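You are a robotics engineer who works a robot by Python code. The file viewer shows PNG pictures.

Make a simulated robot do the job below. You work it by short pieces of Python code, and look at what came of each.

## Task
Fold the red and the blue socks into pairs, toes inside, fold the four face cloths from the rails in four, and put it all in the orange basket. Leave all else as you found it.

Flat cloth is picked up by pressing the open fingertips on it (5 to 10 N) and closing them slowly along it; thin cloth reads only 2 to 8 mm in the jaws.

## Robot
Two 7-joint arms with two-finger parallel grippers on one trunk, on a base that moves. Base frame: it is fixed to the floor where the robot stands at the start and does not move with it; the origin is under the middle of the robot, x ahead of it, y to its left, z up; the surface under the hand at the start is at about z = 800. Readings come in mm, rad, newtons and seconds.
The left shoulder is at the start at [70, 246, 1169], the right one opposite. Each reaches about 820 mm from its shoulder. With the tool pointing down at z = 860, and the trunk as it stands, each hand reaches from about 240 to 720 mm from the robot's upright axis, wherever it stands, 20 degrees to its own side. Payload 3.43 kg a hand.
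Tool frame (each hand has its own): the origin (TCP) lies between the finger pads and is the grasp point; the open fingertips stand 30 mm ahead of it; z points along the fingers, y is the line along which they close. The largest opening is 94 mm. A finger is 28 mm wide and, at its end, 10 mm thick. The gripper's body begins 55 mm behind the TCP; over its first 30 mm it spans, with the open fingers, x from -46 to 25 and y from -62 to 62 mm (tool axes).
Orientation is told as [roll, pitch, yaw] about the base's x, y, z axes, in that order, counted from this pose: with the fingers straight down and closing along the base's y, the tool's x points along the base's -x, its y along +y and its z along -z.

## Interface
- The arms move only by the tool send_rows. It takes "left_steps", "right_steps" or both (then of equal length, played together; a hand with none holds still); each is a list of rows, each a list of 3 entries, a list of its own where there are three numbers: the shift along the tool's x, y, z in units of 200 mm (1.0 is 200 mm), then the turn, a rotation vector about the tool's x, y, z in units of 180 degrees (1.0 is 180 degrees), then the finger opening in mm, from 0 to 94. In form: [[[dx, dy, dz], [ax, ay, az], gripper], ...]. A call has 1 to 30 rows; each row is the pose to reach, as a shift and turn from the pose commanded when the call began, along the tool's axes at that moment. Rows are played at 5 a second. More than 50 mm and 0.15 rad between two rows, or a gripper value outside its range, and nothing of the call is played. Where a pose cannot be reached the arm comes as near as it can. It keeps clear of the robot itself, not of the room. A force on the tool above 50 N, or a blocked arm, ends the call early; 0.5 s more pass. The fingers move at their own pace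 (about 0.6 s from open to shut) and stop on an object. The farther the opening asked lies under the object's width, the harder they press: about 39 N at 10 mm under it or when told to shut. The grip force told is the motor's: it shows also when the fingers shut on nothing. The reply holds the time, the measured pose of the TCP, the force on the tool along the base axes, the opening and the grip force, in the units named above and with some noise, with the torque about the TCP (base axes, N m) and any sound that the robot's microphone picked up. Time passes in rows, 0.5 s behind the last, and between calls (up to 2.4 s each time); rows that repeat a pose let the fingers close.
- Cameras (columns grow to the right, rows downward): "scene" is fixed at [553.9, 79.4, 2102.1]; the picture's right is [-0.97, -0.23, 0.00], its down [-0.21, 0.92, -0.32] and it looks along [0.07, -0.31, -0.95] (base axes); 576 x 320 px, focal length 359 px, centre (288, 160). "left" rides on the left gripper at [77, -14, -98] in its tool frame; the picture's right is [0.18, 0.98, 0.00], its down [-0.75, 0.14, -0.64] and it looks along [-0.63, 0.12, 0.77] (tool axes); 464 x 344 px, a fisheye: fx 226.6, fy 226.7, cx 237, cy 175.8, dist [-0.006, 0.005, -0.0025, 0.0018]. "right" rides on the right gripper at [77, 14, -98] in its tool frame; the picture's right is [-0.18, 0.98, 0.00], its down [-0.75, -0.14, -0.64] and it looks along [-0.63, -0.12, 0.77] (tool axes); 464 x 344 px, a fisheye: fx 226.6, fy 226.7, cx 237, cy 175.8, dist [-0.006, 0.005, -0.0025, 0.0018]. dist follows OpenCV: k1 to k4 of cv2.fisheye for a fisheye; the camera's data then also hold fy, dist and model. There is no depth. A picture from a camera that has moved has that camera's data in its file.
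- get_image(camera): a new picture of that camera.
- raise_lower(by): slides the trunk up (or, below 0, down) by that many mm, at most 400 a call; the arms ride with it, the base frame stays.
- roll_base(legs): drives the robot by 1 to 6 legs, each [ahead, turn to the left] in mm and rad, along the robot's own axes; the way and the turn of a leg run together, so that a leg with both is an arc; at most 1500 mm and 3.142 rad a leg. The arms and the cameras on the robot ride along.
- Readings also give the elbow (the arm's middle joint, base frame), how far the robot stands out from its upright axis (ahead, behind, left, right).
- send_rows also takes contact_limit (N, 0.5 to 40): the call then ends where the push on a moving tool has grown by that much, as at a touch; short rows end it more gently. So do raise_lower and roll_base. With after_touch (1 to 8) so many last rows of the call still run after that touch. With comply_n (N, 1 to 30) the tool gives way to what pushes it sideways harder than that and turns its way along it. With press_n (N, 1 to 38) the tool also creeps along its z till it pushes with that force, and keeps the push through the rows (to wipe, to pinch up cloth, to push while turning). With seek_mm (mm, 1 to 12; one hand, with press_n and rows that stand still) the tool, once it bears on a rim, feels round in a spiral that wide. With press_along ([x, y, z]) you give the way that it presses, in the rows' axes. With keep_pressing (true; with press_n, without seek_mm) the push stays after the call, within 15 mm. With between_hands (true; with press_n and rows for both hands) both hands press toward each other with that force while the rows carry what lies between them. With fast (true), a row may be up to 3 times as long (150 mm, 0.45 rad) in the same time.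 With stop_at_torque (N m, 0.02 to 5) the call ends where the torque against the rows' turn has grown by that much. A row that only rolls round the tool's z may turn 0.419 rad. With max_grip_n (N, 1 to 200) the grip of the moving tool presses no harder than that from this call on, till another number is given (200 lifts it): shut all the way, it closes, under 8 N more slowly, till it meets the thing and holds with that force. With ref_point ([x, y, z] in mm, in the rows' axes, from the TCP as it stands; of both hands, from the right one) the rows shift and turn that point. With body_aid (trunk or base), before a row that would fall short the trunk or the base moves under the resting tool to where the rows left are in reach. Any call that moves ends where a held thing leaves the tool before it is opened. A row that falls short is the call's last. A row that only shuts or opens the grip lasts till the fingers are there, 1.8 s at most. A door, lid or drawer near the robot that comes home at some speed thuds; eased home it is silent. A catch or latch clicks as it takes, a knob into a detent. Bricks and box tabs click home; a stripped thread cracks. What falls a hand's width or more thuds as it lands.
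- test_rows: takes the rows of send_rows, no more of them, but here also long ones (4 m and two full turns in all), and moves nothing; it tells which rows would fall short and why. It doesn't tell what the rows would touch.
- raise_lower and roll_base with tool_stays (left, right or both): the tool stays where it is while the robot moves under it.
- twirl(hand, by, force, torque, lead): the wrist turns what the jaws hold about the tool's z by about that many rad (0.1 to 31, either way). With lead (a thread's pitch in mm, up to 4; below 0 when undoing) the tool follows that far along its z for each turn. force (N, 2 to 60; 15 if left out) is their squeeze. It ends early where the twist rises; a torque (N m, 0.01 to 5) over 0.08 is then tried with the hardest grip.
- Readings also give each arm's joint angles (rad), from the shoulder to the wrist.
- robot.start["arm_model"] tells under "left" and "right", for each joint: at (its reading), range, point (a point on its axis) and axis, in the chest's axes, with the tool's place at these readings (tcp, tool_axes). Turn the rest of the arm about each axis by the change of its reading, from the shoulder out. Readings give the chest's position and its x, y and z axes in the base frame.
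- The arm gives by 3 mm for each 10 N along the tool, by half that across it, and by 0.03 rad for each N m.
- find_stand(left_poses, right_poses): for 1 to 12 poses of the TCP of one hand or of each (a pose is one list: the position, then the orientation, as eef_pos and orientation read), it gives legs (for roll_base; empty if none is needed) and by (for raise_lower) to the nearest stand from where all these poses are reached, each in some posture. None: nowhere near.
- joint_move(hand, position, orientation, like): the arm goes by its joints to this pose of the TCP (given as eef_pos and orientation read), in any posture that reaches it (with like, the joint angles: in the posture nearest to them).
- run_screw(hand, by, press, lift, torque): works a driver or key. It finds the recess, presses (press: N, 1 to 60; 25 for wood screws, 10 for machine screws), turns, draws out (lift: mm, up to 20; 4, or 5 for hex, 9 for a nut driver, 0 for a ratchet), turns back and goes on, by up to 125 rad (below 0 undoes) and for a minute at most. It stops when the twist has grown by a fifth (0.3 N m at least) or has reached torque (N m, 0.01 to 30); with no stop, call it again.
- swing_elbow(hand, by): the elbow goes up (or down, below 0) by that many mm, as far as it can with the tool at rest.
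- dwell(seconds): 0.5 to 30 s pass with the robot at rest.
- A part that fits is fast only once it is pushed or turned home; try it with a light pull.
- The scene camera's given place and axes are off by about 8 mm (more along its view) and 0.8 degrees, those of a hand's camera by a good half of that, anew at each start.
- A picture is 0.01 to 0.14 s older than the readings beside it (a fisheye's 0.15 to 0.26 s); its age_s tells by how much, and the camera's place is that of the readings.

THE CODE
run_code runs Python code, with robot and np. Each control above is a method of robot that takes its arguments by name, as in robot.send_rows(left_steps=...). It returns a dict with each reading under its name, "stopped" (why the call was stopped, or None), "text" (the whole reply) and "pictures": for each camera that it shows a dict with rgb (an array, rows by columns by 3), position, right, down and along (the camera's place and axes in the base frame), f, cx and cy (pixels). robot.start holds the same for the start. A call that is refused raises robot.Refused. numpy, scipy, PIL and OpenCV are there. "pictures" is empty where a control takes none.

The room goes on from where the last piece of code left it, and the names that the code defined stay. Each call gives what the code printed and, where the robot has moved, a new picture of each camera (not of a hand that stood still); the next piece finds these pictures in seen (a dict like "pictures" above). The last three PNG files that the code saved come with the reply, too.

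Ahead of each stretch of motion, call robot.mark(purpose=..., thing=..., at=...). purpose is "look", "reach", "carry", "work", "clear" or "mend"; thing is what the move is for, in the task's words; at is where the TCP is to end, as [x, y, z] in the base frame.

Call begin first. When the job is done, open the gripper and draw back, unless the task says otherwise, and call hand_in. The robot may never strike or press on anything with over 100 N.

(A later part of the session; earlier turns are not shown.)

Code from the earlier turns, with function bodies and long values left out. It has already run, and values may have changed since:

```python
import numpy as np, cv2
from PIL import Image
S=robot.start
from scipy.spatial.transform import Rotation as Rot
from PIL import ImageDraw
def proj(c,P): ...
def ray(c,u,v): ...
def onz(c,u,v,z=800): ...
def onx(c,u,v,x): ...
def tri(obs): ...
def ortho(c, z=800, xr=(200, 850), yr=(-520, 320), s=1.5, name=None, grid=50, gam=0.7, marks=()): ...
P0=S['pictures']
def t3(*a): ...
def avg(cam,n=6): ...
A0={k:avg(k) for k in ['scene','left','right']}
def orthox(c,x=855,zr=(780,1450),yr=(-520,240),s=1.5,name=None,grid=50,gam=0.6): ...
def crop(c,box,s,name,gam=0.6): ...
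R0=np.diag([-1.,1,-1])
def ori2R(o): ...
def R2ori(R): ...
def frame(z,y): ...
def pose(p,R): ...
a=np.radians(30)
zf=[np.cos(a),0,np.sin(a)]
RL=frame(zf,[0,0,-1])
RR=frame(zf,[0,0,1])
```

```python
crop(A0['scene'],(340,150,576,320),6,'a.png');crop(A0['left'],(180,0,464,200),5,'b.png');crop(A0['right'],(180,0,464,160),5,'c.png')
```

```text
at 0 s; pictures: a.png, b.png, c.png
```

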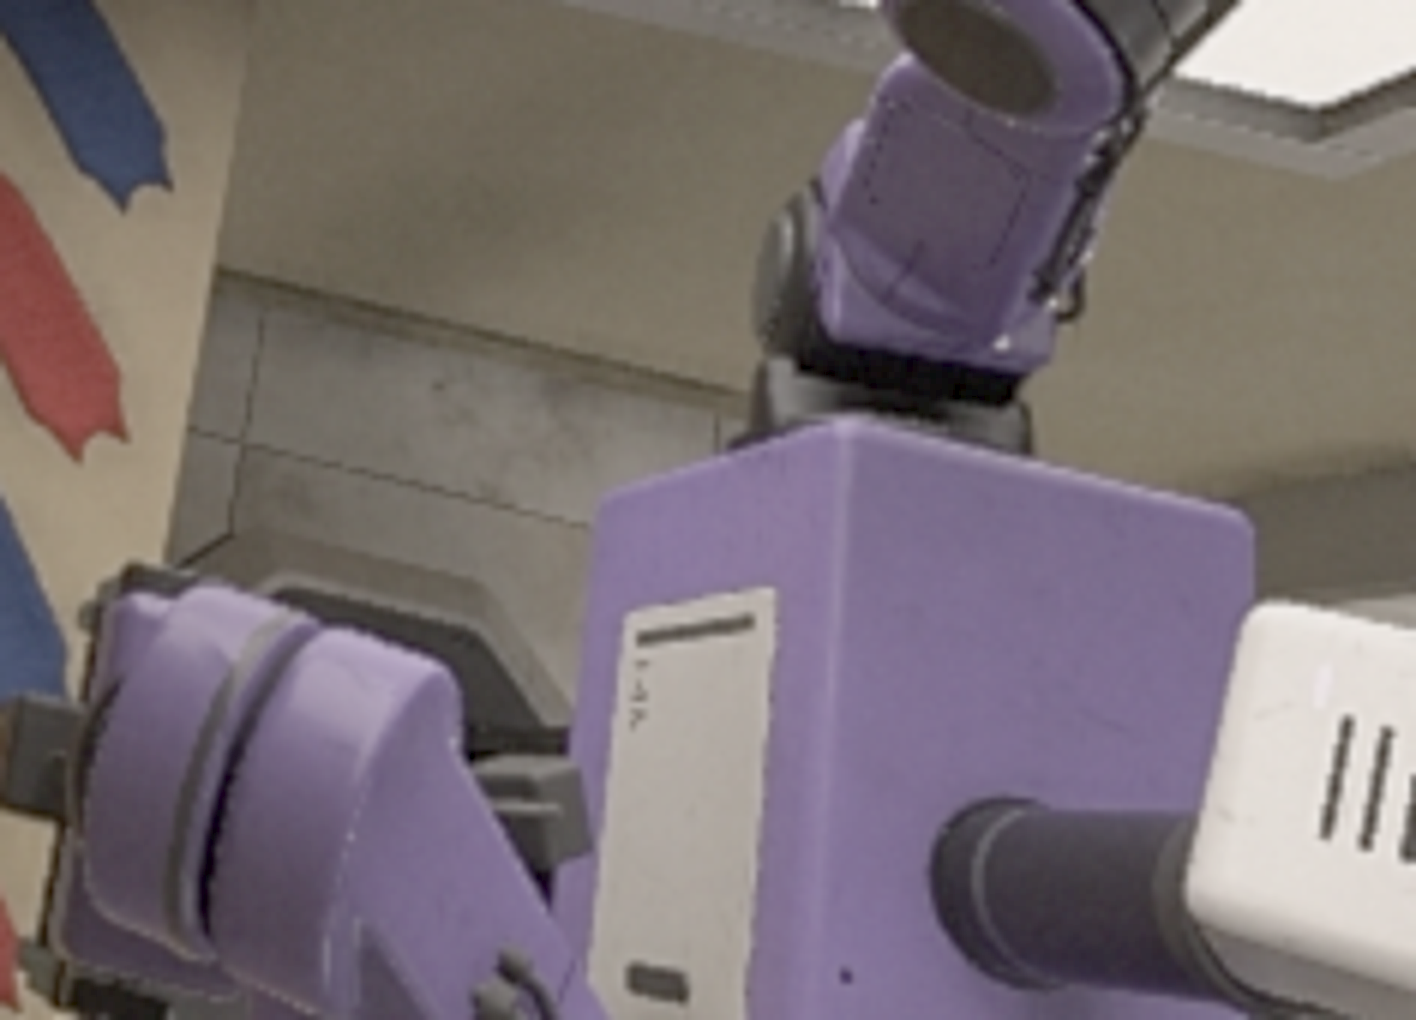

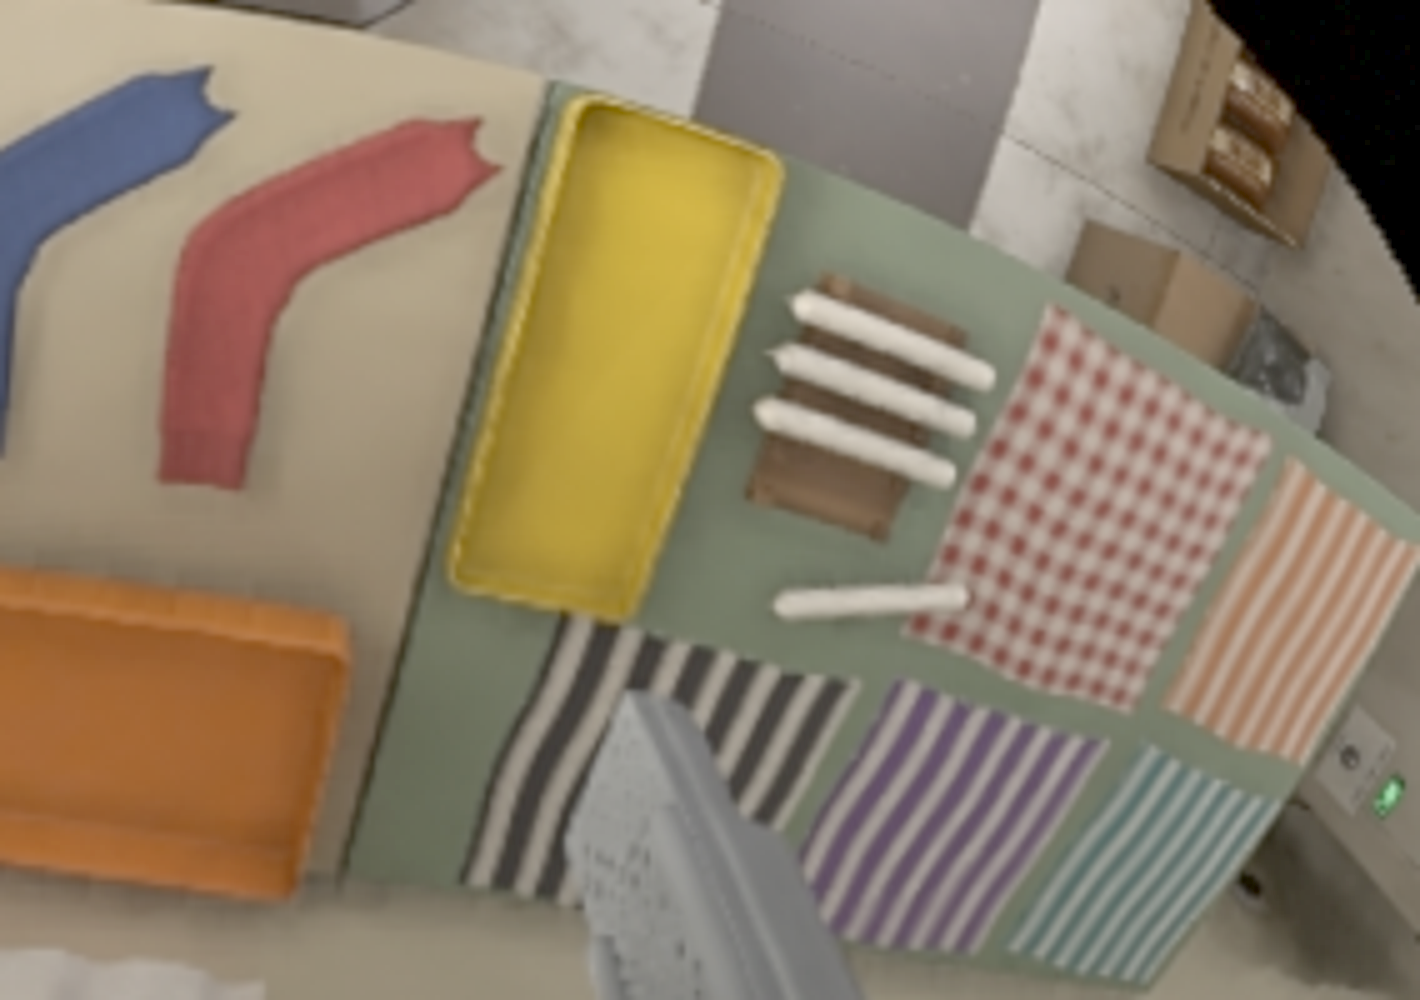

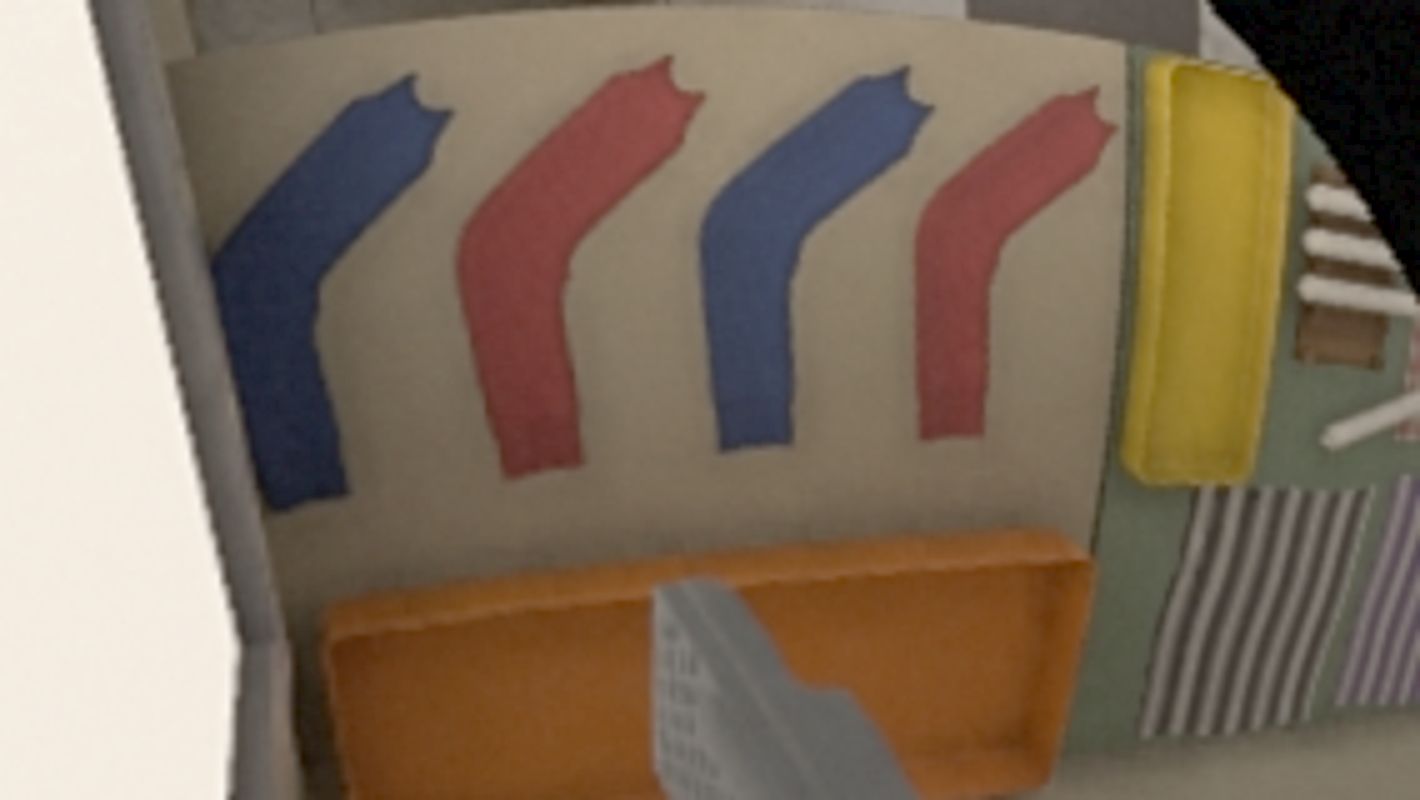

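```python
c=A0['scene']
for z in (0,150,250,350):
    print(z,[onz(c,340+u/6,150+v/6,z).round()[:2].tolist() for u,v in [(170,570),(235,535),(500,578),(570,720),(262,585),(470,620)]])
print('floor/wall',onz(c,340+220/6,150+272/6,0),onz(c,340+750/6,150+395/6,0))
c=A0['left']
for z in (0,150,250,350):
    print(z,[onz(c,180+u/5,v/5,z).round()[:2].tolist() for u,v in [(200,2),(365,28),(415,2)]])
def stand(x):
    if x['legs'] is None: return None
    p=np.zeros(2);h=0
    for d,t in x['legs']:
        p+=d*np.array([np.cos(h),np.sin(h)]);h+=t
    return p.round().tolist(),round(h,2),x['by']
for p in [(640,246,840),(680,246,840),(700,246,840),(720,246,840),(750,246,840),(800,246,840),(700,0,840),(720,0,840),(750,0,840),(600,-200,840),(500,-300,840),(400,-400,840),(600,-400,840),(800,-300,840),(600,700,900),(600,1000,900)]:
    print(p,stand(robot.find_stand(left_poses=[pose(p,R0)])))
for p in [(720,-246,840),(750,-246,840),(800,-246,840),(750,0,840),(600,200,840),(600,400,840),(600,600,900)]:
    print('R',p,stand(robot.find_stand(right_poses=[pose(p,R0)])))
```

```text
0 [[149.0, -209.0], [94.0, -255.0], [-158.0, -272.0], [-235.0, -158.0], [62.0, -215.0], [-134.0, -227.0]]
150 [[178.0, -188.0], [127.0, -231.0], [-107.0, -247.0], [-179.0, -141.0], [97.0, -194.0], [-85.0, -205.0]]
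250 [[198.0, -174.0], [149.0, -215.0], [-73.0, -231.0], [-142.0, -130.0], [121.0, -180.0], [-52.0, -191.0]]
350 [[217.0, -161.0], [171.0, -199.0], [-39.0, -214.0], [-104.0, -118.0], [144.0, -166.0], [-20.0, -176.0]]
floor/wall [ 146.6024252  -506.76761819    0.        ] [-376.23758503 -502.30754185    0.        ]
0 [[243.0, -88.0], [241.0, 115.0], [192.0, 167.0]]
150 [[253.0, -75.0], [251.0, 107.0], [208.0, 154.0]]
250 [[260.0, -67.0], [258.0, 102.0], [218.0, 146.0]]
350 [[267.0, -59.0], [265.0, 97.0], [228.0, 137.0]]
(640, 246, 840) ([75.0, 0.0], 0.0, -100.0)
(680, 246, 840) ([150.0, -75.0], 0.0, 0.0)
(700, 246, 840) ([150.0, -75.0], 0.0, 0.0)
(720, 246, 840) ([225.0, -150.0], 0.0, 0.0)
(750, 246, 840) ([225.0, -150.0], 0.0, 0.0)
(800, 246, 840) ([225.0, -150.0], -0.26, 0.0)
(700, 0, 840) ([150.0, -150.0], 0.0, -100.0)
(720, 0, 840) ([225.0, -150.0], 0.0, 0.0)
(750, 0, 840) ([225.0, -150.0], 0.0, 0.0)
(600, -200, 840) ([150.0, -150.0], 0.0, 0.0)
(500, -300, 840) ([150.0, -150.0], 0.0, 0.0)
(400, -400, 840) ([150.0, -150.0], -0.26, 0.0)
(600, -400, 840) ([225.0, -150.0], -0.52, 0.0)
(800, -300, 840) ([150.0, -150.0], -1.05, 0.0)
(600, 700, 900) ([0.0, 300.0], -0.26, -100.0)
(600, 1000, 900) ([75.0, 750.0], 0.0, 0.0)
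R (720, -246, 840) ([225.0, -150.0], 0.0, 0.0)
R (750, -246, 840) ([225.0, -150.0], 0.0, 0.0)
R (800, -246, 840) ([225.0, -150.0], 0.26, 0.0)
R (750, 0, 840) ([150.0, -75.0], 0.52, 0.0)
R (600, 200, 840) ([0.0, 150.0], 0.52, 0.0)
R (600, 400, 840) ([0.0, 300.0], 0.52, -100.0)
R (600, 600, 900) ([0.0, 525.0], 0.52, 0.0)
at 0 s; pictures: scene
```

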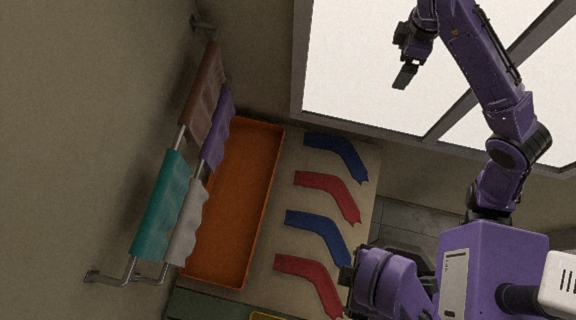

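```python
lib=r'''
AM=robot.start['arm_model']
for h in AM:
    for k in ('at','range','point','axis','tcp','tool_axes'): AM[h][k]=np.array(AM[h][k],float)
    AM[h]['axis']/=np.linalg.norm(AM[h]['axis'],axis=1)[:,None]
def rv(w):
    t=np.linalg.norm(w)
    if t<1e-12: return np.eye(3)
    k=w/t;K=np.array([[0,-k[2],k[1]],[k[2],0,-k[0]],[-k[1],k[0],0]])
    return np.eye(3)+np.sin(t)*K+(1-np.cos(t))*K@K
def Rz(a): return rv(np.array([0,0,a],float))
def lg(R): return Rot.from_matrix(R).as_rotvec()
def fk(h,q,B):
    m=AM[h];R=Rz(B[2]);t=np.array([B[0],B[1],B[3]],float);pts=[];ax=[]
    for i in range(7):
        p=R@m['point'][i]+t;a=R@m['axis'][i];pts.append(p);ax.append(a)
        Q=rv(a*(q[i]-m['at'][i]));R=Q@R;t=Q@(t-p)+p
    return R@m['tcp']+t,R@Rot.from_matrix(m['tool_axes'].T).as_matrix(),np.array(pts),np.array(ax)
def ik(h,p,R,q0,B,it=60,marg=0.03):
    q=np.array(q0,float);lo=AM[h]['range'][:,0]+marg;hi=AM[h]['range'][:,1]-marg
    for i in range(it):
        P,Q,pts,ax=fk(h,q,B)
        e=np.r_[(p-P)/300,lg(R@Q.T)]
        if np.linalg.norm(e)<1e-3: break
        if np.linalg.norm(e)>0.3: e*=0.3/np.linalg.norm(e)
        J=np.vstack([np.cross(ax,P-pts).T/300,ax.T]);w=np.ones(7)
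        for k in range(4):
            Jw=J*w;dq=Jw.T@np.linalg.solve(Jw@Jw.T+1e-3*np.eye(6),e)
            bad=((q<=lo+1e-6)&(dq<0))|((q>=hi-1e-6)&(dq>0))
            if not bad.any(): break
            w[bad]=0
        q=np.clip(q+dq,lo,hi)
    P,Q,pts,ax=fk(h,q,B)
    return q,np.linalg.norm(p-P)+300*np.linalg.norm(lg(R@Q.T))
def spheres(h,q,B,gap=60):
    P,R,pts,ax=fk(h,q,B);L=[]
    for a,b,r,n in ((pts[1],pts[3],60,'upper'),(pts[3],pts[5],52,'fore'),(pts[5],P-R[:,2]*125,48,'wrist')):
        for s in np.linspace(0,1,7): L.append((a+(b-a)*s,r,n))
    for x in (-36,15):
        for y in (-52,-25,0,25,52):
            for z in (-65,-85): L.append((P+R@[x,y,z],11,'body'))
    L.append((P+R@[80,-14 if h=='left' else 14,-105],28,'cam'))
    for x in (-8,8):
        for y in (-1,1):
            for z in (24,0,-25,-45): L.append((P+R@[x,y*(gap/2+5+(24-z)*.08),z],6,'finger'))
    return L
def boxd(p,lo,hi):
    d=np.maximum(np.array(lo)-p,p-np.array(hi));return np.linalg.norm(np.maximum(d,0))+min(d.max(),0)
OBS={'wallR':([-1000,-900,0],[1000,-492,2500]),'frame':([-1000,-900,895],[680,-474,2500]),'wallB':([933,-900,0],[1500,2000,2500]),
 'table':([300,-490,760],[935,1500,800]),'rimN':([684,-452,800],[694,146,850]),'rimF':([900,-452,800],[910,146,850]),'rimL':([684,138,800],[910,148,850]),'rimR':([684,-454,800],[910,-444,850]),
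 'rail1':([857,-470,1125],[875,168,1145]),'rail2':([857,-470,1345],[875,168,1365]),'yellow':([300,200,800],[635,340,850])}
def clear(h,q,B,gap=60):
    out={}
    for p,r,n in spheres(h,q,B,gap):
        for o,(lo,hi) in OBS.items():
            if n=='finger' and o=='table': continue
            d=boxd(p,lo,hi)-r
            if o not in out or d<out[o][0]: out[o]=(round(float(d)),n)
    return out
def follow(h,poses,q0,B,step=40):
    q=np.array(q0);P,Q,_,_=fk(h,q,B);res=[]
    for p,R in poses:
        p=np.array(p,float);w=lg(R@Q.T);n=int(max(np.linalg.norm(p-P)/step,np.linalg.norm(w)/.15))+1;em=0
        for s in np.arange(1,n+1)/n:
            q,e=ik(h,P+(p-P)*s,rv(w*s)@Q,q,B);em=max(em,e)
        P,Q=p,R;res.append((q.copy(),e,em))
    return res
def D(yaw=0,lean=0,toward=0):
    # fingers down, turned by yaw; then the tips lean by `lean` toward the direction `toward` (degrees)
    t=np.radians(toward);d=np.array([np.cos(t),np.sin(t),0])
    return rv(np.cross([0,0,-1.],d)*np.radians(lean))@Rz(np.radians(yaw))@R0
def show(h,poses,q0,B,gap=60):
    res=follow(h,poses,q0,B)
    for (p,R),(q,e,em) in zip(poses,res):
        c=clear(h,q,B,gap);w={k:v for k,v in c.items() if v[0]<35}
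        print(h[0],np.round(p).astype(int).tolist(),'err %.0f/%.0f'%(e,em),np.round(q,2).tolist(),'elb',fk(h,q,B)[2][3].round().astype(int).tolist(),w)
    return res[-1][0]
'''
exec(lib)
np.set_printoptions(suppress=True,precision=2,linewidth=200)
B0=(0,0,0,1168.6)
qL=AM['left']['at'];qR=AM['right']['at']
print(fk('left',qL,B0)[0],fk('right',qR,B0)[0],clear('right',qR,B0,94))
for B in [(0,0,0,1169),(100,-50,-0.1,1169),(150,-75,-0.05,1169),(150,-75,-0.05,1250)]:
    print(B)
    show('left',[((400,0,1000),D(0)),((372,-192,830),D(-50)),((372,130,830),D(-50))],qL,B)
    show('right',[((500,-280,1100),D(0)),((588,-285,830),D(0)),((588,30,830),D(0))],qR,B)
for B in [(100,-50,-0.5,1169),(150,-75,-0.5,1169),(150,-75,-0.4,1169)]:
    print(B)
    show('left',[((400,0,1000),D(0)),((372,-355,830),D(-50)),((372,-30,830),D(-50))],qL,B)
    show('right',[((500,-280,1100),D(0)),((588,-440,830),D(-90,15,-90)),((588,-130,830),D(-90,15,-90))],qR,B)
```

```text
[ 420.4   53.  1407.2] [ 405.8 -423.8 1434.5] {'wallR': (5, 'finger'), 'frame': (-13, 'finger'), 'wallB': (476, 'fore'), 'table': (375, 'upper'), 'rimN': (616, 'finger'), 'rimF': (736, 'finger'), 'rimL': (731, 'upper'), 'rimR': (617, 'finger'), 'rail1': (511, 'finger'), 'rail2': (426, 'body'), 'yellow': (535, 'upper')}
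(0, 0, 0, 1169)
l [400, 0, 1000] err 0/0 [2.5, 0.02, 0.78, 1.9, -0.33, -1.01, 1.35] elb [259, 231, 1389] {}
l [372, -192, 830] err 0/0 [1.53, -0.37, 1.14, 1.17, -1.04, -1.38, 1.05] elb [329, 116, 1146] {}
l [372, 130, 830] err 0/0 [1.8, 0.65, 0.87, 2.13, -1.4, -1.17, 0.91] elb [312, 404, 1205] {'yellow': (33, 'finger')}
r [500, -280, 1100] err 0/5 [2.79, 0.01, -0.09, 1.74, 2.83, 1.23, 2.7] elb [197, -251, 1431] {}
r [588, -285, 830] err 0/0 [1.97, 0.11, 0.02, 1.26, 2.83, 0.83, 2.9] elb [347, -277, 1253] {}
r [588, 30, 830] err 70/70 [1.29, -0.37, 2.14, 0.06, 0.45, 1.69, 2.97] elb [325, -118, 1112] {}
(100, -50, -0.1, 1169)
l [400, 0, 1000] err 0/0 [2.78, 0.23, 0.74, 2.42, -0.45, -0.82, 1.52] elb [321, 223, 1429] {}
l [372, -192, 830] err 0/0 [1.98, -0.37, 0.91, 1.76, -0.97, -0.87, 1.28] elb [427, 39, 1258] {}
l [372, 130, 830] err 26/26 [2.25, 0.27, 0.23, 2.48, -1.92, -0.46, 1.36] elb [437, 234, 1323] {'yellow': (34, 'body')}
r [500, -280, 1100] err 31/92 [2.94, -0.03, 0.15, 1.97, 2.83, 1.17, 2.87] elb [233, -298, 1446] {}
r [588, -285, 830] err 42/42 [2.11, 0.01, 0.13, 1.57, 2.83, 0.69, 2.97] elb [407, -327, 1292] {}
r [588, 30, 830] err 179/179 [1.81, -0.37, 0.38, 0.95, 2.83, 1.12, 2.97] elb [420, -214, 1206] {'rimN': (19, 'body')}
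(150, -75, -0.05, 1169)
l [400, 0, 1000] err 27/27 [2.45, 0.48, 1.02, 2.48, -0.72, -1.18, 1.98] elb [420, 271, 1366] {}
l [372, -192, 830] err 0/8 [1.8, -0.27, 1.04, 1.9, -1.24, -1.11, 1.57] elb [495, 52, 1215] {}
l [372, 130, 830] err 65/65 [1.2, 1.23, 1.18, 2.48, -1.76, -1.52, 1.0] elb [356, 425, 1113] {'yellow': (26, 'body')}
r [500, -280, 1100] err 90/142 [2.94, -0.0, 0.19, 2.07, 2.83, 1.13, 2.97] elb [295, -323, 1447] {}
r [588, -285, 830] err 78/78 [2.2, 0.1, 0.12, 1.8, 2.83, 0.59, 2.97] elb [456, -362, 1316] {}
r [588, 30, 830] err 211/211 [1.85, -0.37, 0.4, 1.03, 2.83, 1.13, 2.97] elb [476, -222, 1215] {'rimN': (10, 'finger')}
(150, -75, -0.05, 1250)
l [400, 0, 1000] err 19/19 [2.39, 0.22, 0.79, 2.48, -1.09, -0.79, 2.04] elb [445, 200, 1446] {}
l [372, -192, 830] err 0/0 [1.63, -0.37, 0.86, 1.74, -1.39, -0.98, 1.56] elb [488, 29, 1245] {}
l [372, 130, 830] err 0/0 [1.87, 0.39, 0.21, 2.45, -2.42, -0.76, 1.77] elb [504, 259, 1301] {'yellow': (33, 'finger')}
r [500, -280, 1100] err 55/134 [2.94, 0.06, 0.14, 2.25, 2.83, 0.89, 2.97] elb [294, -342, 1527] {}
r [588, -285, 830] err 85/89 [1.93, 0.12, 0.14, 1.62, 2.83, 0.49, 2.97] elb [486, -369, 1324] {}
r [588, 30, 830] err 208/208 [1.55, -0.37, 0.34, 0.83, 2.83, 1.01, 2.97] elb [478, -223, 1216] {'rimN': (1, 'body')}
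(100, -50, -0.5, 1169)
l [400, 0, 1000] err 94/94 [2.94, 0.33, 0.42, 2.48, -0.29, -0.93, 1.56] elb [392, 165, 1436] {}
l [372, -355, 830] err 0/65 [1.87, -0.37, 0.84, 1.39, -0.75, -1.0, 1.34] elb [444, -100, 1227] {}
l [372, -30, 830] err 26/26 [2.26, -0.08, 0.42, 2.48, -2.0, -0.37, 2.18] elb [473, -13, 1331] {}
r [500, -280, 1100] err 0/69 [2.78, -0.24, 0.48, 1.63, 2.83, 1.28, 2.8] elb [190, -285, 1420] {}
r [588, -440, 830] err 346/346 [1.5, -0.32, -1.22, 0.06, 2.83, 2.83, 2.97] elb [322, -378, 1138] {'wallR': (-2, 'body'), 'frame': (-20, 'body')}
r [588, -130, 830] err 509/509 [1.47, -0.37, -0.89, 0.06, 2.83, 2.83, 2.97] elb [325, -358, 1122] {'frame': (28, 'fore')}
(150, -75, -0.5, 1169)
l [400, 0, 1000] err 153/153 [2.0, 0.89, 1.3, 2.48, -0.62, -1.81, 2.59] elb [595, 199, 1246] {}
l [372, -355, 830] err 0/120 [1.31, -0.1, 1.35, 1.55, -1.33, -1.65, 1.83] elb [542, -74, 1091] {}
l [372, -30, 830] err 65/65 [1.08, 0.82, 1.2, 2.48, -1.76, -1.77, 1.96] elb [586, 188, 1057] {}
r [500, -280, 1100] err 0/104 [2.88, -0.12, 0.62, 1.84, 2.74, 1.2, 2.97] elb [203, -326, 1439] {}
r [588, -440, 830] err 336/336 [1.47, -0.37, -1.26, 0.06, 2.83, 2.83, 2.97] elb [375, -388, 1131] {'wallR': (-3, 'body'), 'frame': (-21, 'body')}
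r [588, -130, 830] err 529/529 [1.43, -0.37, -0.87, 0.06, 2.83, 2.83, 2.97] elb [373, -382, 1112] {'wallR': (22, 'fore'), 'frame': (10, 'fore')}
(150, -75, -0.4, 1169)
l [400, 0, 1000] err 124/124 [1.99, 0.83, 1.31, 2.48, -0.67, -1.77, 2.52] elb [571, 227, 1250] {}
l [372, -355, 830] err 0/92 [1.31, -0.22, 1.34, 1.46, -1.31, -1.65, 1.75] elb [520, -62, 1092] {}
l [372, -30, 830] err 45/45 [1.19, 0.76, 1.15, 2.48, -1.71, -1.73, 1.9] elb [572, 209, 1072] {}
r [500, -280, 1100] err 5/109 [2.94, -0.08, 0.53, 1.93, 2.78, 1.18, 2.97] elb [210, -328, 1446] {}
r [588, -440, 830] err 336/336 [1.46, -0.23, -1.22, 0.06, 2.83, 2.83, 2.97] elb [397, -404, 1127] {'wallR': (-25, 'body'), 'frame': (-43, 'body')}
r [588, -130, 830] err 499/499 [1.43, -0.37, -0.95, 0.06, 2.83, 2.83, 2.97] elb [403, -359, 1113] {}
at 0 s; pictures: none, as the robot has not moved
```

```python
rng=np.random.default_rng(0)
def allik(h,p,R,B,n=40):
    out=[]
    for i in range(n):
        r=AM[h]['range'];q0=rng.uniform(r[:,0],r[:,1]);q0[0]=rng.uniform(1,2.5);q0[1]=rng.uniform(-.3,.6);q0[2]=rng.uniform(-1.5,1.5)
        q,e=ik(h,np.array(p,float),R,q0,B,it=80)
        if e<2: out.append(q)
    return out
def margin(h,q):
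    r=AM[h]['range'];return np.minimum(q-r[:,0],r[:,1]-q)
def summ(h,p,R,B,n=40):
    s=allik(h,p,R,B,n)
    for sg in (1,-1):
        t=[q for q in s if q[5]*sg>0 and abs(q[2])<1.6 and min(v[0] for k,v in clear(h,q,B).items() if k in('wallR','frame'))>5]
        t.sort(key=lambda q:abs(q[2]))
        if t: print('  ',h[0],p,sg,t[0],t[len(t)//2],t[-1])
        else: print('  ',h[0],p,sg,None)
B=(150,-75,-0.15,1169)
for h,p,R in [('right',(588,-285,830),D(0)),('right',(588,-440,830),D(-90,15,-90)),('right',(855,-390,1005),D(-90,120)),('right',(855,-390,1235),D(-90,120)),('right',(855,-100,1005),D(-90,120)),('right',(420,-270,830),D(-90,40)),('right',(550,-270,1050),D(-90,60)),
  ('left',(420,-100,830),D(-54)),('left',(855,-200,1005),D(-90,120)),('left',(855,-200,1235),D(-90,120)),('left',(855,100,1005),D(-90,120)),('left',(420,-60,830),D(-90,40)),('left',(550,-60,1050),D(-90,60))]:
    summ(h,p,R,B)
```

```text
r (588, -285, 830) 1 [ 2.24 -0.37  0.05  1.81 -2.81  0.5   2.77] [ 2.15  0.07  0.34  1.81  2.26  0.57 -2.63] [ 2.15  0.07  0.34  1.81  2.26  0.57 -2.63]
   r (588, -285, 830) -1 [ 2.24 -0.37  0.05  1.81  0.59 -0.5  -0.12] [ 2.22 -0.21  0.15  1.81  0.12 -0.46  0.22] [ 2.17  0.02  0.3   1.81 -0.48 -0.54  0.71]
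   r (588, -440, 830) 1 None
   r (588, -440, 830) -1 None
   r (855, -390, 1005) 1 [ 1.64 -0.12 -0.15  1.02 -0.5   1.77  1.17] [ 1.58 -0.32 -0.5   1.02 -0.15  1.72  1.37] [ 1.55 -0.35 -0.58  1.02 -0.07  1.7   1.41]
   r (855, -390, 1005) -1 [ 1.65 -0.02  0.02  1.02 -2.71 -1.77 -0.96] [ 1.65  0.05  0.13  1.02 -2.83 -1.75 -1.03] [ 1.56 -0.34 -0.55  1.02 -2.2  -1.71 -0.7 ]
   r (855, -390, 1235) 1 [ 2.28 -0.05 -0.01  1.42 -0.51  1.47  1.27] [ 2.27 -0.22 -0.18  1.42 -0.37  1.48  1.42] [ 2.22 -0.37 -0.36  1.42 -0.23  1.45  1.57]
   r (855, -390, 1235) -1 [ 2.28 -0.05 -0.01  1.42 -2.81 -1.47 -1.03] [ 2.24 -0.32 -0.31  1.42 -2.57 -1.46 -0.77] [ 2.22 -0.37 -0.36  1.42 -2.54 -1.45 -0.73]
   r (855, -100, 1005) 1 [ 1.38 -0.37  0.53  0.59 -0.67  1.56  0.6 ] [ 1.38 -0.37  0.53  0.59 -0.67  1.56  0.6 ] [ 1.22 -0.23  1.13  0.59 -1.23  1.45  0.48]
   r (855, -100, 1005) -1 [ 1.21 -0.23  1.16  0.59  2.7  -1.44 -1.84] [ 1.16 -0.21  1.29  0.59  2.56 -1.4  -1.88] [ 1.13 -0.2   1.39  0.59  2.44 -1.36 -1.91]
   r (420, -270, 830) 1 None
   r (420, -270, 830) -1 None
   r (550, -270, 1050) 1 None
   r (550, -270, 1050) -1 None
   l (420, -100, 830) 1 [ 2.34 -0.36  0.69  2.19  1.91  0.34 -2.16] [ 2.16 -0.16  0.74  2.19  1.52  0.61 -2.07] [ 1.03  0.47  1.49  2.19  0.36  1.95 -2.83]
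   l (420, -100, 830) -1 [ 2.35 -0.37  0.68  2.19 -1.04 -0.32  1.13] [ 2.3  -0.31  0.7   2.19 -1.16 -0.4   1.24] [ 1.27  0.43  1.31  2.19 -1.5  -1.72  1.57]
   l (855, -200, 1005) 1 [ 1.34 -0.37  0.5   0.49 -0.49  1.66 -2.75] [ 1.34 -0.37  0.5   0.49 -0.5   1.66 -2.75] [ 1.24 -0.27  0.98  0.49 -0.97  1.63 -2.85]
   l (855, -200, 1005) -1 [ 1.34 -0.37  0.5   0.49 -2.63 -1.66  1.39] [ 1.16 -0.23  1.3   0.49  2.79 -1.56  1.17] [ 1.09 -0.22  1.54  0.49  2.51 -1.5   1.11]
   l (855, -200, 1235) 1 [ 2.14 -0.37  0.42  1.1   0.04  1.56 -2.7 ] [ 2.04 -0.21  0.67  1.1  -0.25  1.63 -2.89] [ 1.6   0.05  1.44  1.1  -0.96  1.55  2.97]
   l (855, -200, 1235) -1 [ 2.14 -0.37  0.42  1.1  -2.19 -1.56  1.36] [ 2.14 -0.37  0.42  1.1  -2.19 -1.56  1.36] [ 1.85 -0.05  1.03  1.1  -2.77 -1.65  1.01]
   l (855, 100, 1005) 1 [ 1.81  0.04  0.02  1.44 -0.65  2.14 -2.38] [ 1.74 -0.34 -0.39  1.44 -0.09  1.98 -1.97] [ 1.52  0.65  0.84  1.44 -1.32  1.86 -2.78]
   l (855, 100, 1005) -1 [ 1.81  0.05  0.03  1.44 -2.33 -2.14  2.23] [ 1.4   0.72  1.05  1.44  2.82 -1.76  1.42] [ 1.1   0.79  1.48  1.44  2.49 -1.54  1.22]
   l (420, -60, 830) 1 [ 1.95 -0.36  0.76  2.36  0.46  1.63 -2.17] [ 1.96 -0.37  0.76  2.36  0.47  1.62 -2.16] [ 1.19  0.3   1.01  2.36 -0.62  2.47  2.95]
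   l (420, -60, 830) -1 [ 1.95 -0.37  0.76  2.36 -1.7  -1.63  1.95] [ 1.95 -0.37  0.76  2.36 -1.7  -1.62  1.95] [ 1.03  0.39  1.11  2.36 -1.92 -2.56  1.63]
   l (550, -60, 1050) 1 None
   l (550, -60, 1050) -1 None
at 0 s; pictures: none, as the robot has not moved
```

```python
qRd=np.array([2.2,-0.1,0.15,1.6,0.1,-0.6,0.2]);qLd=np.array([2.2,-0.1,0.3,1.8,-0.3,-0.7,1.2])
for B in [(0,0,0,1169),(0,0,-0.15,1169),(60,-25,-0.15,1169),(110,-50,-0.1,1169),(110,-50,-0.1,1230)]:
    print(B)
    show('left',[((372,-192,830),D(-54)),((372,130,830),D(-54))],qLd,B)
    show('right',[((588,-285,830),D(0)),((588,30,830),D(0,15,70))],qRd,B)
for B in [(0,0,-0.5,1169),(60,-25,-0.5,1169),(110,-50,-0.5,1169)]:
    print(B)
    show('left',[((372,-355,830),D(-54)),((372,-30,830),D(-54))],qLd,B)
    show('right',[((588,-435,830),D(-90,15,-90)),((588,-130,830),D(-90,15,0))],qRd,B,gap=40)
```

```text
(0, 0, 0, 1169)
l [372, -192, 830] err 0/0 [1.53, -0.37, 1.14, 1.17, -1.04, -1.38, 0.98] elb [329, 116, 1146] {}
l [372, 130, 830] err 0/0 [1.8, 0.65, 0.87, 2.13, -1.4, -1.17, 0.84] elb [312, 404, 1205] {}
r [588, -285, 830] err 0/0 [1.97, 0.1, 0.01, 1.25, 0.14, -0.83, 0.19] elb [347, -276, 1253] {}
r [588, 30, 830] err 0/0 [1.86, -0.33, 0.25, 1.03, 0.27, -0.75, 0.51] elb [338, -144, 1218] {}
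(0, 0, -0.15, 1169)
l [372, -192, 830] err 0/0 [1.87, -0.37, 0.82, 1.36, -0.72, -1.0, 0.87] elb [341, 71, 1227] {}
l [372, 130, 830] err 0/0 [2.27, 0.24, 0.29, 2.26, -1.35, -0.44, 0.78] elb [348, 259, 1329] {}
r [588, -285, 830] err 0/0 [1.85, -0.05, 0.09, 1.0, 0.16, -0.99, 0.25] elb [318, -279, 1219] {}
r [588, 30, 830] err 0/0 [1.62, -0.37, 0.58, 0.67, -0.19, -1.0, 0.76] elb [312, -175, 1157] {}
(60, -25, -0.15, 1169)
l [372, -192, 830] err 0/0 [1.98, -0.37, 0.85, 1.62, -0.83, -0.87, 1.05] elb [392, 47, 1255] {}
l [372, 130, 830] err 0/0 [2.33, 0.13, 0.2, 2.47, -1.95, -0.3, 1.37] elb [397, 204, 1347] {}
r [588, -285, 830] err 0/0 [2.03, -0.09, 0.1, 1.39, 0.12, -0.74, 0.23] elb [365, -291, 1271] {}
r [588, 30, 830] err 0/0 [1.82, -0.37, 0.58, 1.07, -0.27, -0.75, 0.86] elb [369, -199, 1210] {}
(110, -50, -0.1, 1169)
l [372, -192, 830] err 0/0 [1.98, -0.37, 0.93, 1.77, -1.0, -0.88, 1.25] elb [437, 37, 1257] {}
l [372, 130, 830] err 35/35 [2.19, 0.38, 0.27, 2.48, -1.86, -0.59, 1.24] elb [450, 265, 1304] {'yellow': (34, 'body')}
r [588, -285, 830] err 0/0 [2.16, -0.1, 0.09, 1.7, 0.09, -0.54, 0.21] elb [412, -297, 1306] {}
r [588, 30, 830] err 0/0 [1.95, -0.37, 0.59, 1.33, -0.37, -0.57, 1.01] elb [420, -207, 1244] {}
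(110, -50, -0.1, 1230)
l [372, -192, 830] err 0/0 [1.73, -0.37, 0.85, 1.66, -1.21, -0.92, 1.33] elb [452, 37, 1253] {}
l [372, 130, 830] err 0/0 [1.99, 0.34, 0.24, 2.43, -2.26, -0.65, 1.62] elb [475, 252, 1315] {}
r [588, -285, 830] err 0/0 [1.98, -0.11, 0.07, 1.58, 0.07, -0.46, 0.19] elb [433, -295, 1317] {}
r [588, 30, 830] err 0/0 [1.74, -0.37, 0.57, 1.2, -0.56, -0.55, 1.08] elb [430, -209, 1250] {}
(0, 0, -0.5, 1169)
l [372, -355, 830] err 0/0 [1.63, -0.37, 0.86, 0.88, -0.65, -1.26, 0.99] elb [349, -54, 1166] {}
l [372, -30, 830] err 0/0 [2.22, 0.23, 0.4, 2.26, -1.38, -0.53, 1.27] elb [419, 115, 1319] {}
r [588, -435, 830] err 603/603 [0.97, -0.15, -0.32, 0.06, 0.5, -2.13, 2.11] elb [155, -326, 984] {'wallR': (1, 'body'), 'table': (-66, 'wrist')}
r [588, -130, 830] err 13/400 [1.25, -0.37, 1.57, 0.55, -1.59, -1.33, 2.44] elb [222, -251, 1086] {}
(60, -25, -0.5, 1169)
l [372, -355, 830] err 0/0 [1.79, -0.37, 0.83, 1.19, -0.68, -1.09, 1.14] elb [408, -77, 1205] {}
l [372, -30, 830] err 0/0 [2.33, -0.07, 0.37, 2.44, -1.87, -0.27, 1.88] elb [425, 21, 1348] {}
r [588, -435, 830] err 0/0 [1.62, -0.36, -0.15, 0.58, 0.21, -1.18, 1.81] elb [291, -319, 1154] {'wallR': (28, 'body'), 'frame': (10, 'body')}
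r [588, -130, 830] err 0/0 [1.68, -0.37, 0.83, 1.0, -0.96, -0.95, 2.62] elb [294, -290, 1178] {}
(110, -50, -0.5, 1169)
l [372, -355, 830] err 0/0 [1.85, -0.37, 0.87, 1.4, -0.78, -1.02, 1.31] elb [454, -101, 1224] {}
l [372, -30, 830] err 31/31 [2.21, -0.03, 0.46, 2.48, -1.92, -0.47, 2.07] elb [498, -4, 1319] {}
r [588, -435, 830] err 0/0 [1.9, -0.37, 0.04, 1.1, -0.02, -0.89, 1.85] elb [336, -333, 1229] {'wallR': (28, 'body'), 'frame': (10, 'body')}
r [588, -130, 830] err 0/0 [1.81, -0.37, 0.81, 1.28, -1.06, -0.85, 2.84] elb [341, -314, 1213] {}
at 0 s; pictures: none, as the robot has not moved
```

```python
lib2=r'''
from scipy.interpolate import CubicSpline, PchipInterpolator
ST=dict(robot.start); GR={'left':94.,'right':94.}
def upd(r):
    for k,v in r.items():
        if k not in('pictures',): ST[k]=v
    return r
def cur(h): return np.array(ST[h+'_eef_pos'],float),ori2R(ST[h+'_orientation'])
def curq(h): return np.array(ST[h+'_joint angles'],float)
def curB():
    c=ST['chest position'];a=ST['chest axes'][0];return (c[0],c[1],np.arctan2(a[1],a[0]),c[2])
def rep(r,hs=('left','right')):
    upd(r);print('t',r.get('time'),'stopped',r.get('stopped'),'B',np.round(curB(),2))
    for h in hs:
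        print(' ',h,ST[h+'_eef_pos'],ST[h+'_orientation'],'F',ST[h+'_contact_force'],'gap',ST[h+'_finger_gap'],'gf',ST[h+'_grasp_force'],'q',ST[h+'_joint angles'],'elb',ST[h+'_elbow'])
    std=('time','left_','right_','trunk travel','robot x','stands out','chest ')
    for l in r['text'].split('\n'):
        if not l.startswith(std): print('  >',l)
    return r
def plan(W,v=36,w=0.125,n=None,smooth=True,start=None,ease=True):
    # W: {hand:[(p,R,g),...]} with the same number of waypoints; gives {hand:[(p,R,g)]} one for each row
    K={}
    for h,ws in W.items():
        p,R=cur(h) if not start else start[h][:2];g=GR[h] if not start else start[h][2];L=[(p,R,g)]
        for a in ws:
            L.append((np.array(a[0],float) if a[0] is not None else L[-1][0],a[1] if a[1] is not None else L[-1][1],a[2] if len(a)>2 and a[2] is not None else L[-1][2]))
        K[h]=L
    m=len(next(iter(K.values())))
    seg=[max(max(np.linalg.norm(L[i+1][0]-L[i][0])/v,np.linalg.norm(lg(L[i+1][1]@L[i][1].T))/w,0.05) for L in K.values()) for i in range(m-1)]
    T=np.r_[0,np.cumsum(seg)]
    N=n or int(np.ceil(T[-1]+(1.5 if ease else 0)))
    u=np.arange(1,N+1)/N
    if ease and N>3:
        a=min(1.5/N,.4);s=np.where(u<a,u*u/(2*a),np.where(u>1-a,(1-a)-(1-u)**2/(2*a),u-a/2))/(1-a)
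    else: s=u
    t=s*T[-1];out={}
    for h,L in K.items():
        P=np.array([l[0] for l in L])
        pp=PchipInterpolator(T,P)(t) if smooth and m>2 else np.stack([np.interp(t,T,P[:,k]) for k in range(3)],1)
        rows=[]
        for ti,p in zip(t,pp):
            i=min(np.searchsorted(T,ti,side='right')-1,m-2);f=(ti-T[i])/seg[i]
            rows.append((p,rv(lg(L[i+1][1]@L[i][1].T)*f)@L[i][1],L[i][2]+(L[i+1][2]-L[i][2])*f))
        out[h]=rows
    return out
def torows(h,rows):
    p0,R0_=cur(h)
    return [[(R0_.T@(p-p0)/200).tolist(),(lg(R0_.T@R)/np.pi).tolist(),float(np.clip(g,0,94))] for p,R,g in rows]
def check(PL,B=None,q0=None,thr=25):
    B=B or curB();Q={}
    for h,rows in PL.items():
        q=curq(h) if q0 is None else q0[h];best={};em=0;Q[h]=[];mm=9
        for p,R,g in rows:
            q,e=ik(h,p,R,q,B);em=max(em,e);Q[h].append(q)
            for k,c in clear(h,q,B,g).items():
                if k not in best or c[0]<best[k][0]: best[k]=c
        print(h,len(rows),'rows err %.0f'%em,'q_end',np.round(q,2),'elb',fk(h,q,B)[2][3].round(),{k:c for k,c in best.items() if c[0]<thr})
    n=len(next(iter(Q.values())));dm=(1e9,)
    for i in range(n):
        sp=[spheres(h,Q[h][i] if h in Q else (curq(h) if q0 is None else q0[h]),B,PL[h][i][2] if h in PL else GR[h]) for h in('left','right')]
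        a=np.array([s[0] for s in sp[0]]);b=np.array([s[0] for s in sp[1]])
        d=np.linalg.norm(a[:,None]-b[None],axis=2)-np.array([s[1] for s in sp[0]])[:,None]-np.array([s[1] for s in sp[1]])[None]
        j,k=np.unravel_index(d.argmin(),d.shape)
        if d.min()<dm[0]: dm=(round(d.min()),i,sp[0][j][2],sp[1][k][2])
    print('arm-arm',dm)
    return {h:Q[h][-1] for h in Q}
def test(PL):
    k=max(1,int(np.ceil(len(next(iter(PL.values())))/30)))
    t=robot.test_rows(**{h+'_steps':torows(h,r[::-1][::k][::-1]) for h,r in PL.items()})['text'];print('test:',t);return t
def play(PL,quiet=False,**kw):
    n=len(next(iter(PL.values())));k=int(np.ceil(n/30));m=int(np.ceil(n/k))
    for i in range(0,n,m):
        r=robot.send_rows(**{h+'_steps':torows(h,rows[i:i+m]) for h,rows in PL.items()},**kw);upd(r)
        for h,rows in PL.items(): GR[h]=rows[i:i+m][-1][2]
        if r['stopped']: break
    if not quiet or r['stopped']: rep(r,tuple(PL))
    return r
def mark(pu,th,at): robot.mark(purpose=pu,thing=th,at=[float(a) for a in at])
def jpath(h,q0,q1,B=None):
    B=B or curB();a=fk(h,q0,B)[0];b=fk(h,q1,B)[0];best={};dev=0
    for s in np.linspace(0,1,11):
        q=q0+(q1-q0)*s;P=fk(h,q,B)[0];print(P.round(),end=' ')
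        for k,c in clear(h,q,B,GR[h]).items():
            if k not in best or c[0]<best[k][0]: best[k]=c
    print({k:c for k,c in best.items() if c[0]<60})
'''
exec(lib2)
PL=plan({'right':[((430,-300,1370),D(0),94)],'left':[((410,30,1290),D(-10),94)]})
qe=check(PL);test(PL)
q1,e=ik('right',np.array([570,-285,930.]),D(0),qRd,curB());print(q1,e)
jpath('right',qe['right'],q1)
jpath('right',curq('right'),q1)
```

```text
right 6 rows err 0 q_end [ 2.94 -0.35 -0.65  1.29  2.67  2.38  1.75] elb [ 150. -163. 1436.] {'wallR': (14, 'finger'), 'frame': (-4, 'finger')}
left 6 rows err 0 q_end [ 2.78  0.19  0.95  1.44  0.26 -2.    1.36] elb [ 188.  278. 1433.] {}
arm-arm (179, 5, 'cam', 'upper')
test: every row is in reach
[ 2.27  0.11 -0.    1.47  0.16 -0.93  0.23] 0.12900886590268984
[ 430. -300. 1370.] [ 441. -385. 1347.] [ 470. -452. 1350.] [ 526. -490. 1359.] [ 600. -492. 1354.] [ 674. -461. 1318.] [ 726. -408. 1250.] [ 739. -348. 1159.] [ 709. -299. 1064.] [ 646. -276.  983.] [ 570. -285.  930.] {'wallR': (-46, 'finger'), 'frame': (-64, 'finger')}
[ 406. -424. 1434.] [ 404. -495. 1413.] [ 425. -553. 1421.] [ 480. -585. 1439.] [ 563. -582. 1441.] [ 655. -545. 1406.] [ 729. -481. 1330.] [ 760. -406. 1221.] [ 736. -338. 1101.] [ 665. -295.  998.] [ 570. -285.  930.] {'wallR': (-135, 'finger'), 'frame': (-153, 'finger')}
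at 0 s; pictures: scene
```

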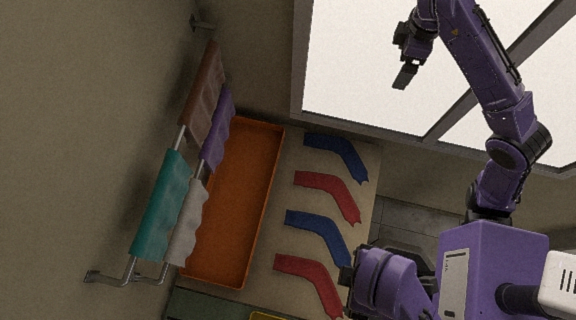

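```python
from scipy import ndimage as ndi
from scipy.spatial import cKDTree
def sockmasks(c):
    raw,X,Y=ortho(c,z=802,xr=(310,660),yr=(-490,182),s=1)
    r=raw.astype(float);s=r.sum(2)+1
    red=(r[...,0]/s>0.45);blue=(r[...,2]/s>0.34)
    out=[]
    for nm,m in(('red',red),('blue',blue)):
        l,n=ndi.label(ndi.binary_opening(m,iterations=1))
        for i in range(1,n+1):
            if (l==i).sum()>8000: out.append((nm,np.stack([X[l==i],Y[l==i]],1)))
    return out
for k in('left','right'):
    for nm,P in sockmasks(A0[k]):
        m=P.mean(0);w,v=np.linalg.eigh(np.cov(P.T));a=np.degrees(np.arctan(v[1,1]/v[0,1]))
        cuff=P[(P[:,0]>P[:,0].max()-30)&(P[:,0]<P[:,0].max()-10)].mean(0)
        d=P@[-.6,.8];toe=P[(d>d.max()-40)&(d<d.max()-20)].mean(0)
        print(k,nm,len(P),m,round(a,1),'cuff',cuff,'toe',toe)
for p,ln in [((560,-250,1130),45),((540,-250,1080),35),((560,-250,1060),35),((560,-250,1060),28)]:
    PL=plan({'right':[((440,-310,1370),D(0,8),80),(p,D(0,ln),40)],'left':[((415,20,1300),D(-10),80),((375,-130,980),D(-51),40)]})
    qe=check(PL);test(PL)
    q1,e=ik('right',np.array([588,-285,880.]),D(0),qRd,curB());print(q1,e)
    jpath('right',qe['right'],q1)
```

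```text
left red 19676 [ 465.12 -262.75] -23.5 cuff [ 590.97 -283.98] toe [ 365.07 -188.59]
left red 19795 [462.42  54.99] -26.3 cuff [586.02  27.61] toe [366.01 133.53]
left blue 18311 [ 464.   -421.68] -24.0 cuff [ 586.89 -442.88] toe [ 368.15 -350.45]
left blue 18486 [ 461.53 -103.96] -26.6 cuff [ 582.96 -131.58] toe [368.57 -28.4 ]
right red 20532 [ 464.85 -263.86] -23.8 cuff [ 592.03 -286.47] toe [ 363.29 -187.51]
right red 20419 [466.27  56.68] -26.4 cuff [589.07  28.74] toe [367.83 138.08]
right blue 17852 [ 460.65 -422.46] -23.8 cuff [ 585.93 -448.17] toe [ 365.51 -352.19]
right blue 18209 [ 462.7  -103.54] -26.9 cuff [ 583.96 -132.05] toe [370.39 -27.63]
right 16 rows err 114 q_end [2.94 0.27 0.01 1.96 2.83 0.33 2.97] elb [ 156. -323. 1436.] {'wallR': (17, 'finger'), 'frame': (-1, 'finger')}
left 16 rows err 0 q_end [ 2.24 -0.23  1.03  1.57 -0.46 -1.2   0.81] elb [ 297.  156. 1327.] {}
arm-arm (85, 15, 'fore', 'cam')
test: right hand would fall short: row 5, 6, 7, 8, 9, 10, 11, 12, 13, 14, 15, 16 (row 5: the arm would meet the robot's body; short by 22.0 mm and 0.035 rad; another posture of the arm reaches the last pose; with body_aid the robot looks for a place from which the rows are in reach)
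[ 2.1   0.1   0.01  1.33  0.15 -0.9   0.21] 0.11775868152802094
[ 574. -275. 1135.] [ 606. -291. 1132.] [ 635. -293. 1129.] [ 659. -284. 1121.] [ 674. -268. 1103.] [ 678. -248. 1076.] [ 672. -232. 1040.] [ 656. -226.  997.] [ 634. -232.  953.] [ 610. -252.  912.] [ 588. -285.  880.] {'rimN': (58, 'finger')}
right 16 rows err 102 q_end [ 2.9   0.23 -0.01  2.01  2.83  0.41  2.97] elb [ 165. -313. 1436.] {'wallR': (17, 'finger'), 'frame': (-1, 'finger')}
left 16 rows err 0 q_end [ 2.24 -0.23  1.03  1.57 -0.46 -1.2   0.81] elb [ 297.  156. 1327.] {}
arm-arm (76, 15, 'fore', 'cam')
test: right hand would fall short: row 5, 6, 7, 8, 9, 10, 11, 12, 13, 14, 15, 16 (row 5: the arm would meet the robot's body; short by 20.0 mm and 0.035 rad; another posture of the arm reaches the last pose; with body_aid the robot looks for a place from which the rows are in reach)
[ 2.1   0.1   0.01  1.33  0.15 -0.9   0.21] 0.11775868152802094
[ 544. -273. 1090.] [ 581. -292. 1090.] [ 615. -297. 1090.] [ 643. -289. 1087.] [ 662. -272. 1075.] [ 670. -252. 1054.] [ 666. -234. 1023.] [ 652. -226.  986.] [ 631. -232.  946.] [ 608. -252.  909.] [ 588. -285.  880.] {'rimN': (57, 'finger')}
right 16 rows err 103 q_end [2.8  0.25 0.01 1.93 2.83 0.38 2.97] elb [ 193. -317. 1423.] {'wallR': (17, 'finger'), 'frame': (-1, 'finger')}
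left 16 rows err 0 q_end [ 2.24 -0.23  1.03  1.57 -0.46 -1.2   0.81] elb [ 297.  156. 1327.] {}
arm-arm (85, 15, 'wrist', 'cam')
test: right hand would fall short: row 5, 6, 7, 8, 9, 10, 11, 12, 13, 14, 15, 16 (row 5: the arm would meet the robot's body; short by 22.0 mm and 0.035 rad; another posture of the arm reaches the last pose; with body_aid the robot looks for a place from which the rows are in reach)
[ 2.1   0.1   0.01  1.33  0.15 -0.9   0.21] 0.11775868152802094
[ 565. -274. 1070.] [ 599. -291. 1069.] [ 630. -295. 1070.] [ 655. -286. 1067.] [ 670. -269. 1057.] [ 675. -249. 1038.] [ 669. -233. 1010.] [ 653. -225.  975.] [ 631. -231.  939.] [ 608. -251.  906.] [ 588. -285.  880.] {'rimN': (54, 'finger')}
right 16 rows err 92 q_end [2.76 0.17 0.02 1.86 2.83 0.55 2.97] elb [ 204. -296. 1423.] {'wallR': (17, 'finger'), 'frame': (-1, 'finger')}
left 16 rows err 0 q_end [ 2.24 -0.23  1.03  1.57 -0.46 -1.2   0.81] elb [ 297.  156. 1327.] {}
arm-arm (76, 14, 'wrist', 'cam')
test: right hand would fall short: row 5, 6, 7, 8, 9, 10, 11, 12, 13, 14, 15, 16 (row 5: the arm would meet the robot's body; short by 22.0 mm and 0.035 rad; another posture of the arm reaches the last pose; with body_aid the robot looks for a place from which the rows are in reach)
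[ 2.1   0.1   0.01  1.33  0.15 -0.9   0.21] 0.11775868152802094
[ 565. -266. 1068.] [ 601. -289. 1067.] [ 634. -296. 1068.] [ 662. -290. 1067.] [ 681. -273. 1058.] [ 688. -252. 1040.] [ 682. -233. 1013.] [ 665. -224.  978.] [ 640. -228.  941.] [ 613. -249.  906.] [ 588. -285.  880.] {'rimN': (52, 'finger')}
at 0 s; pictures: scene
```

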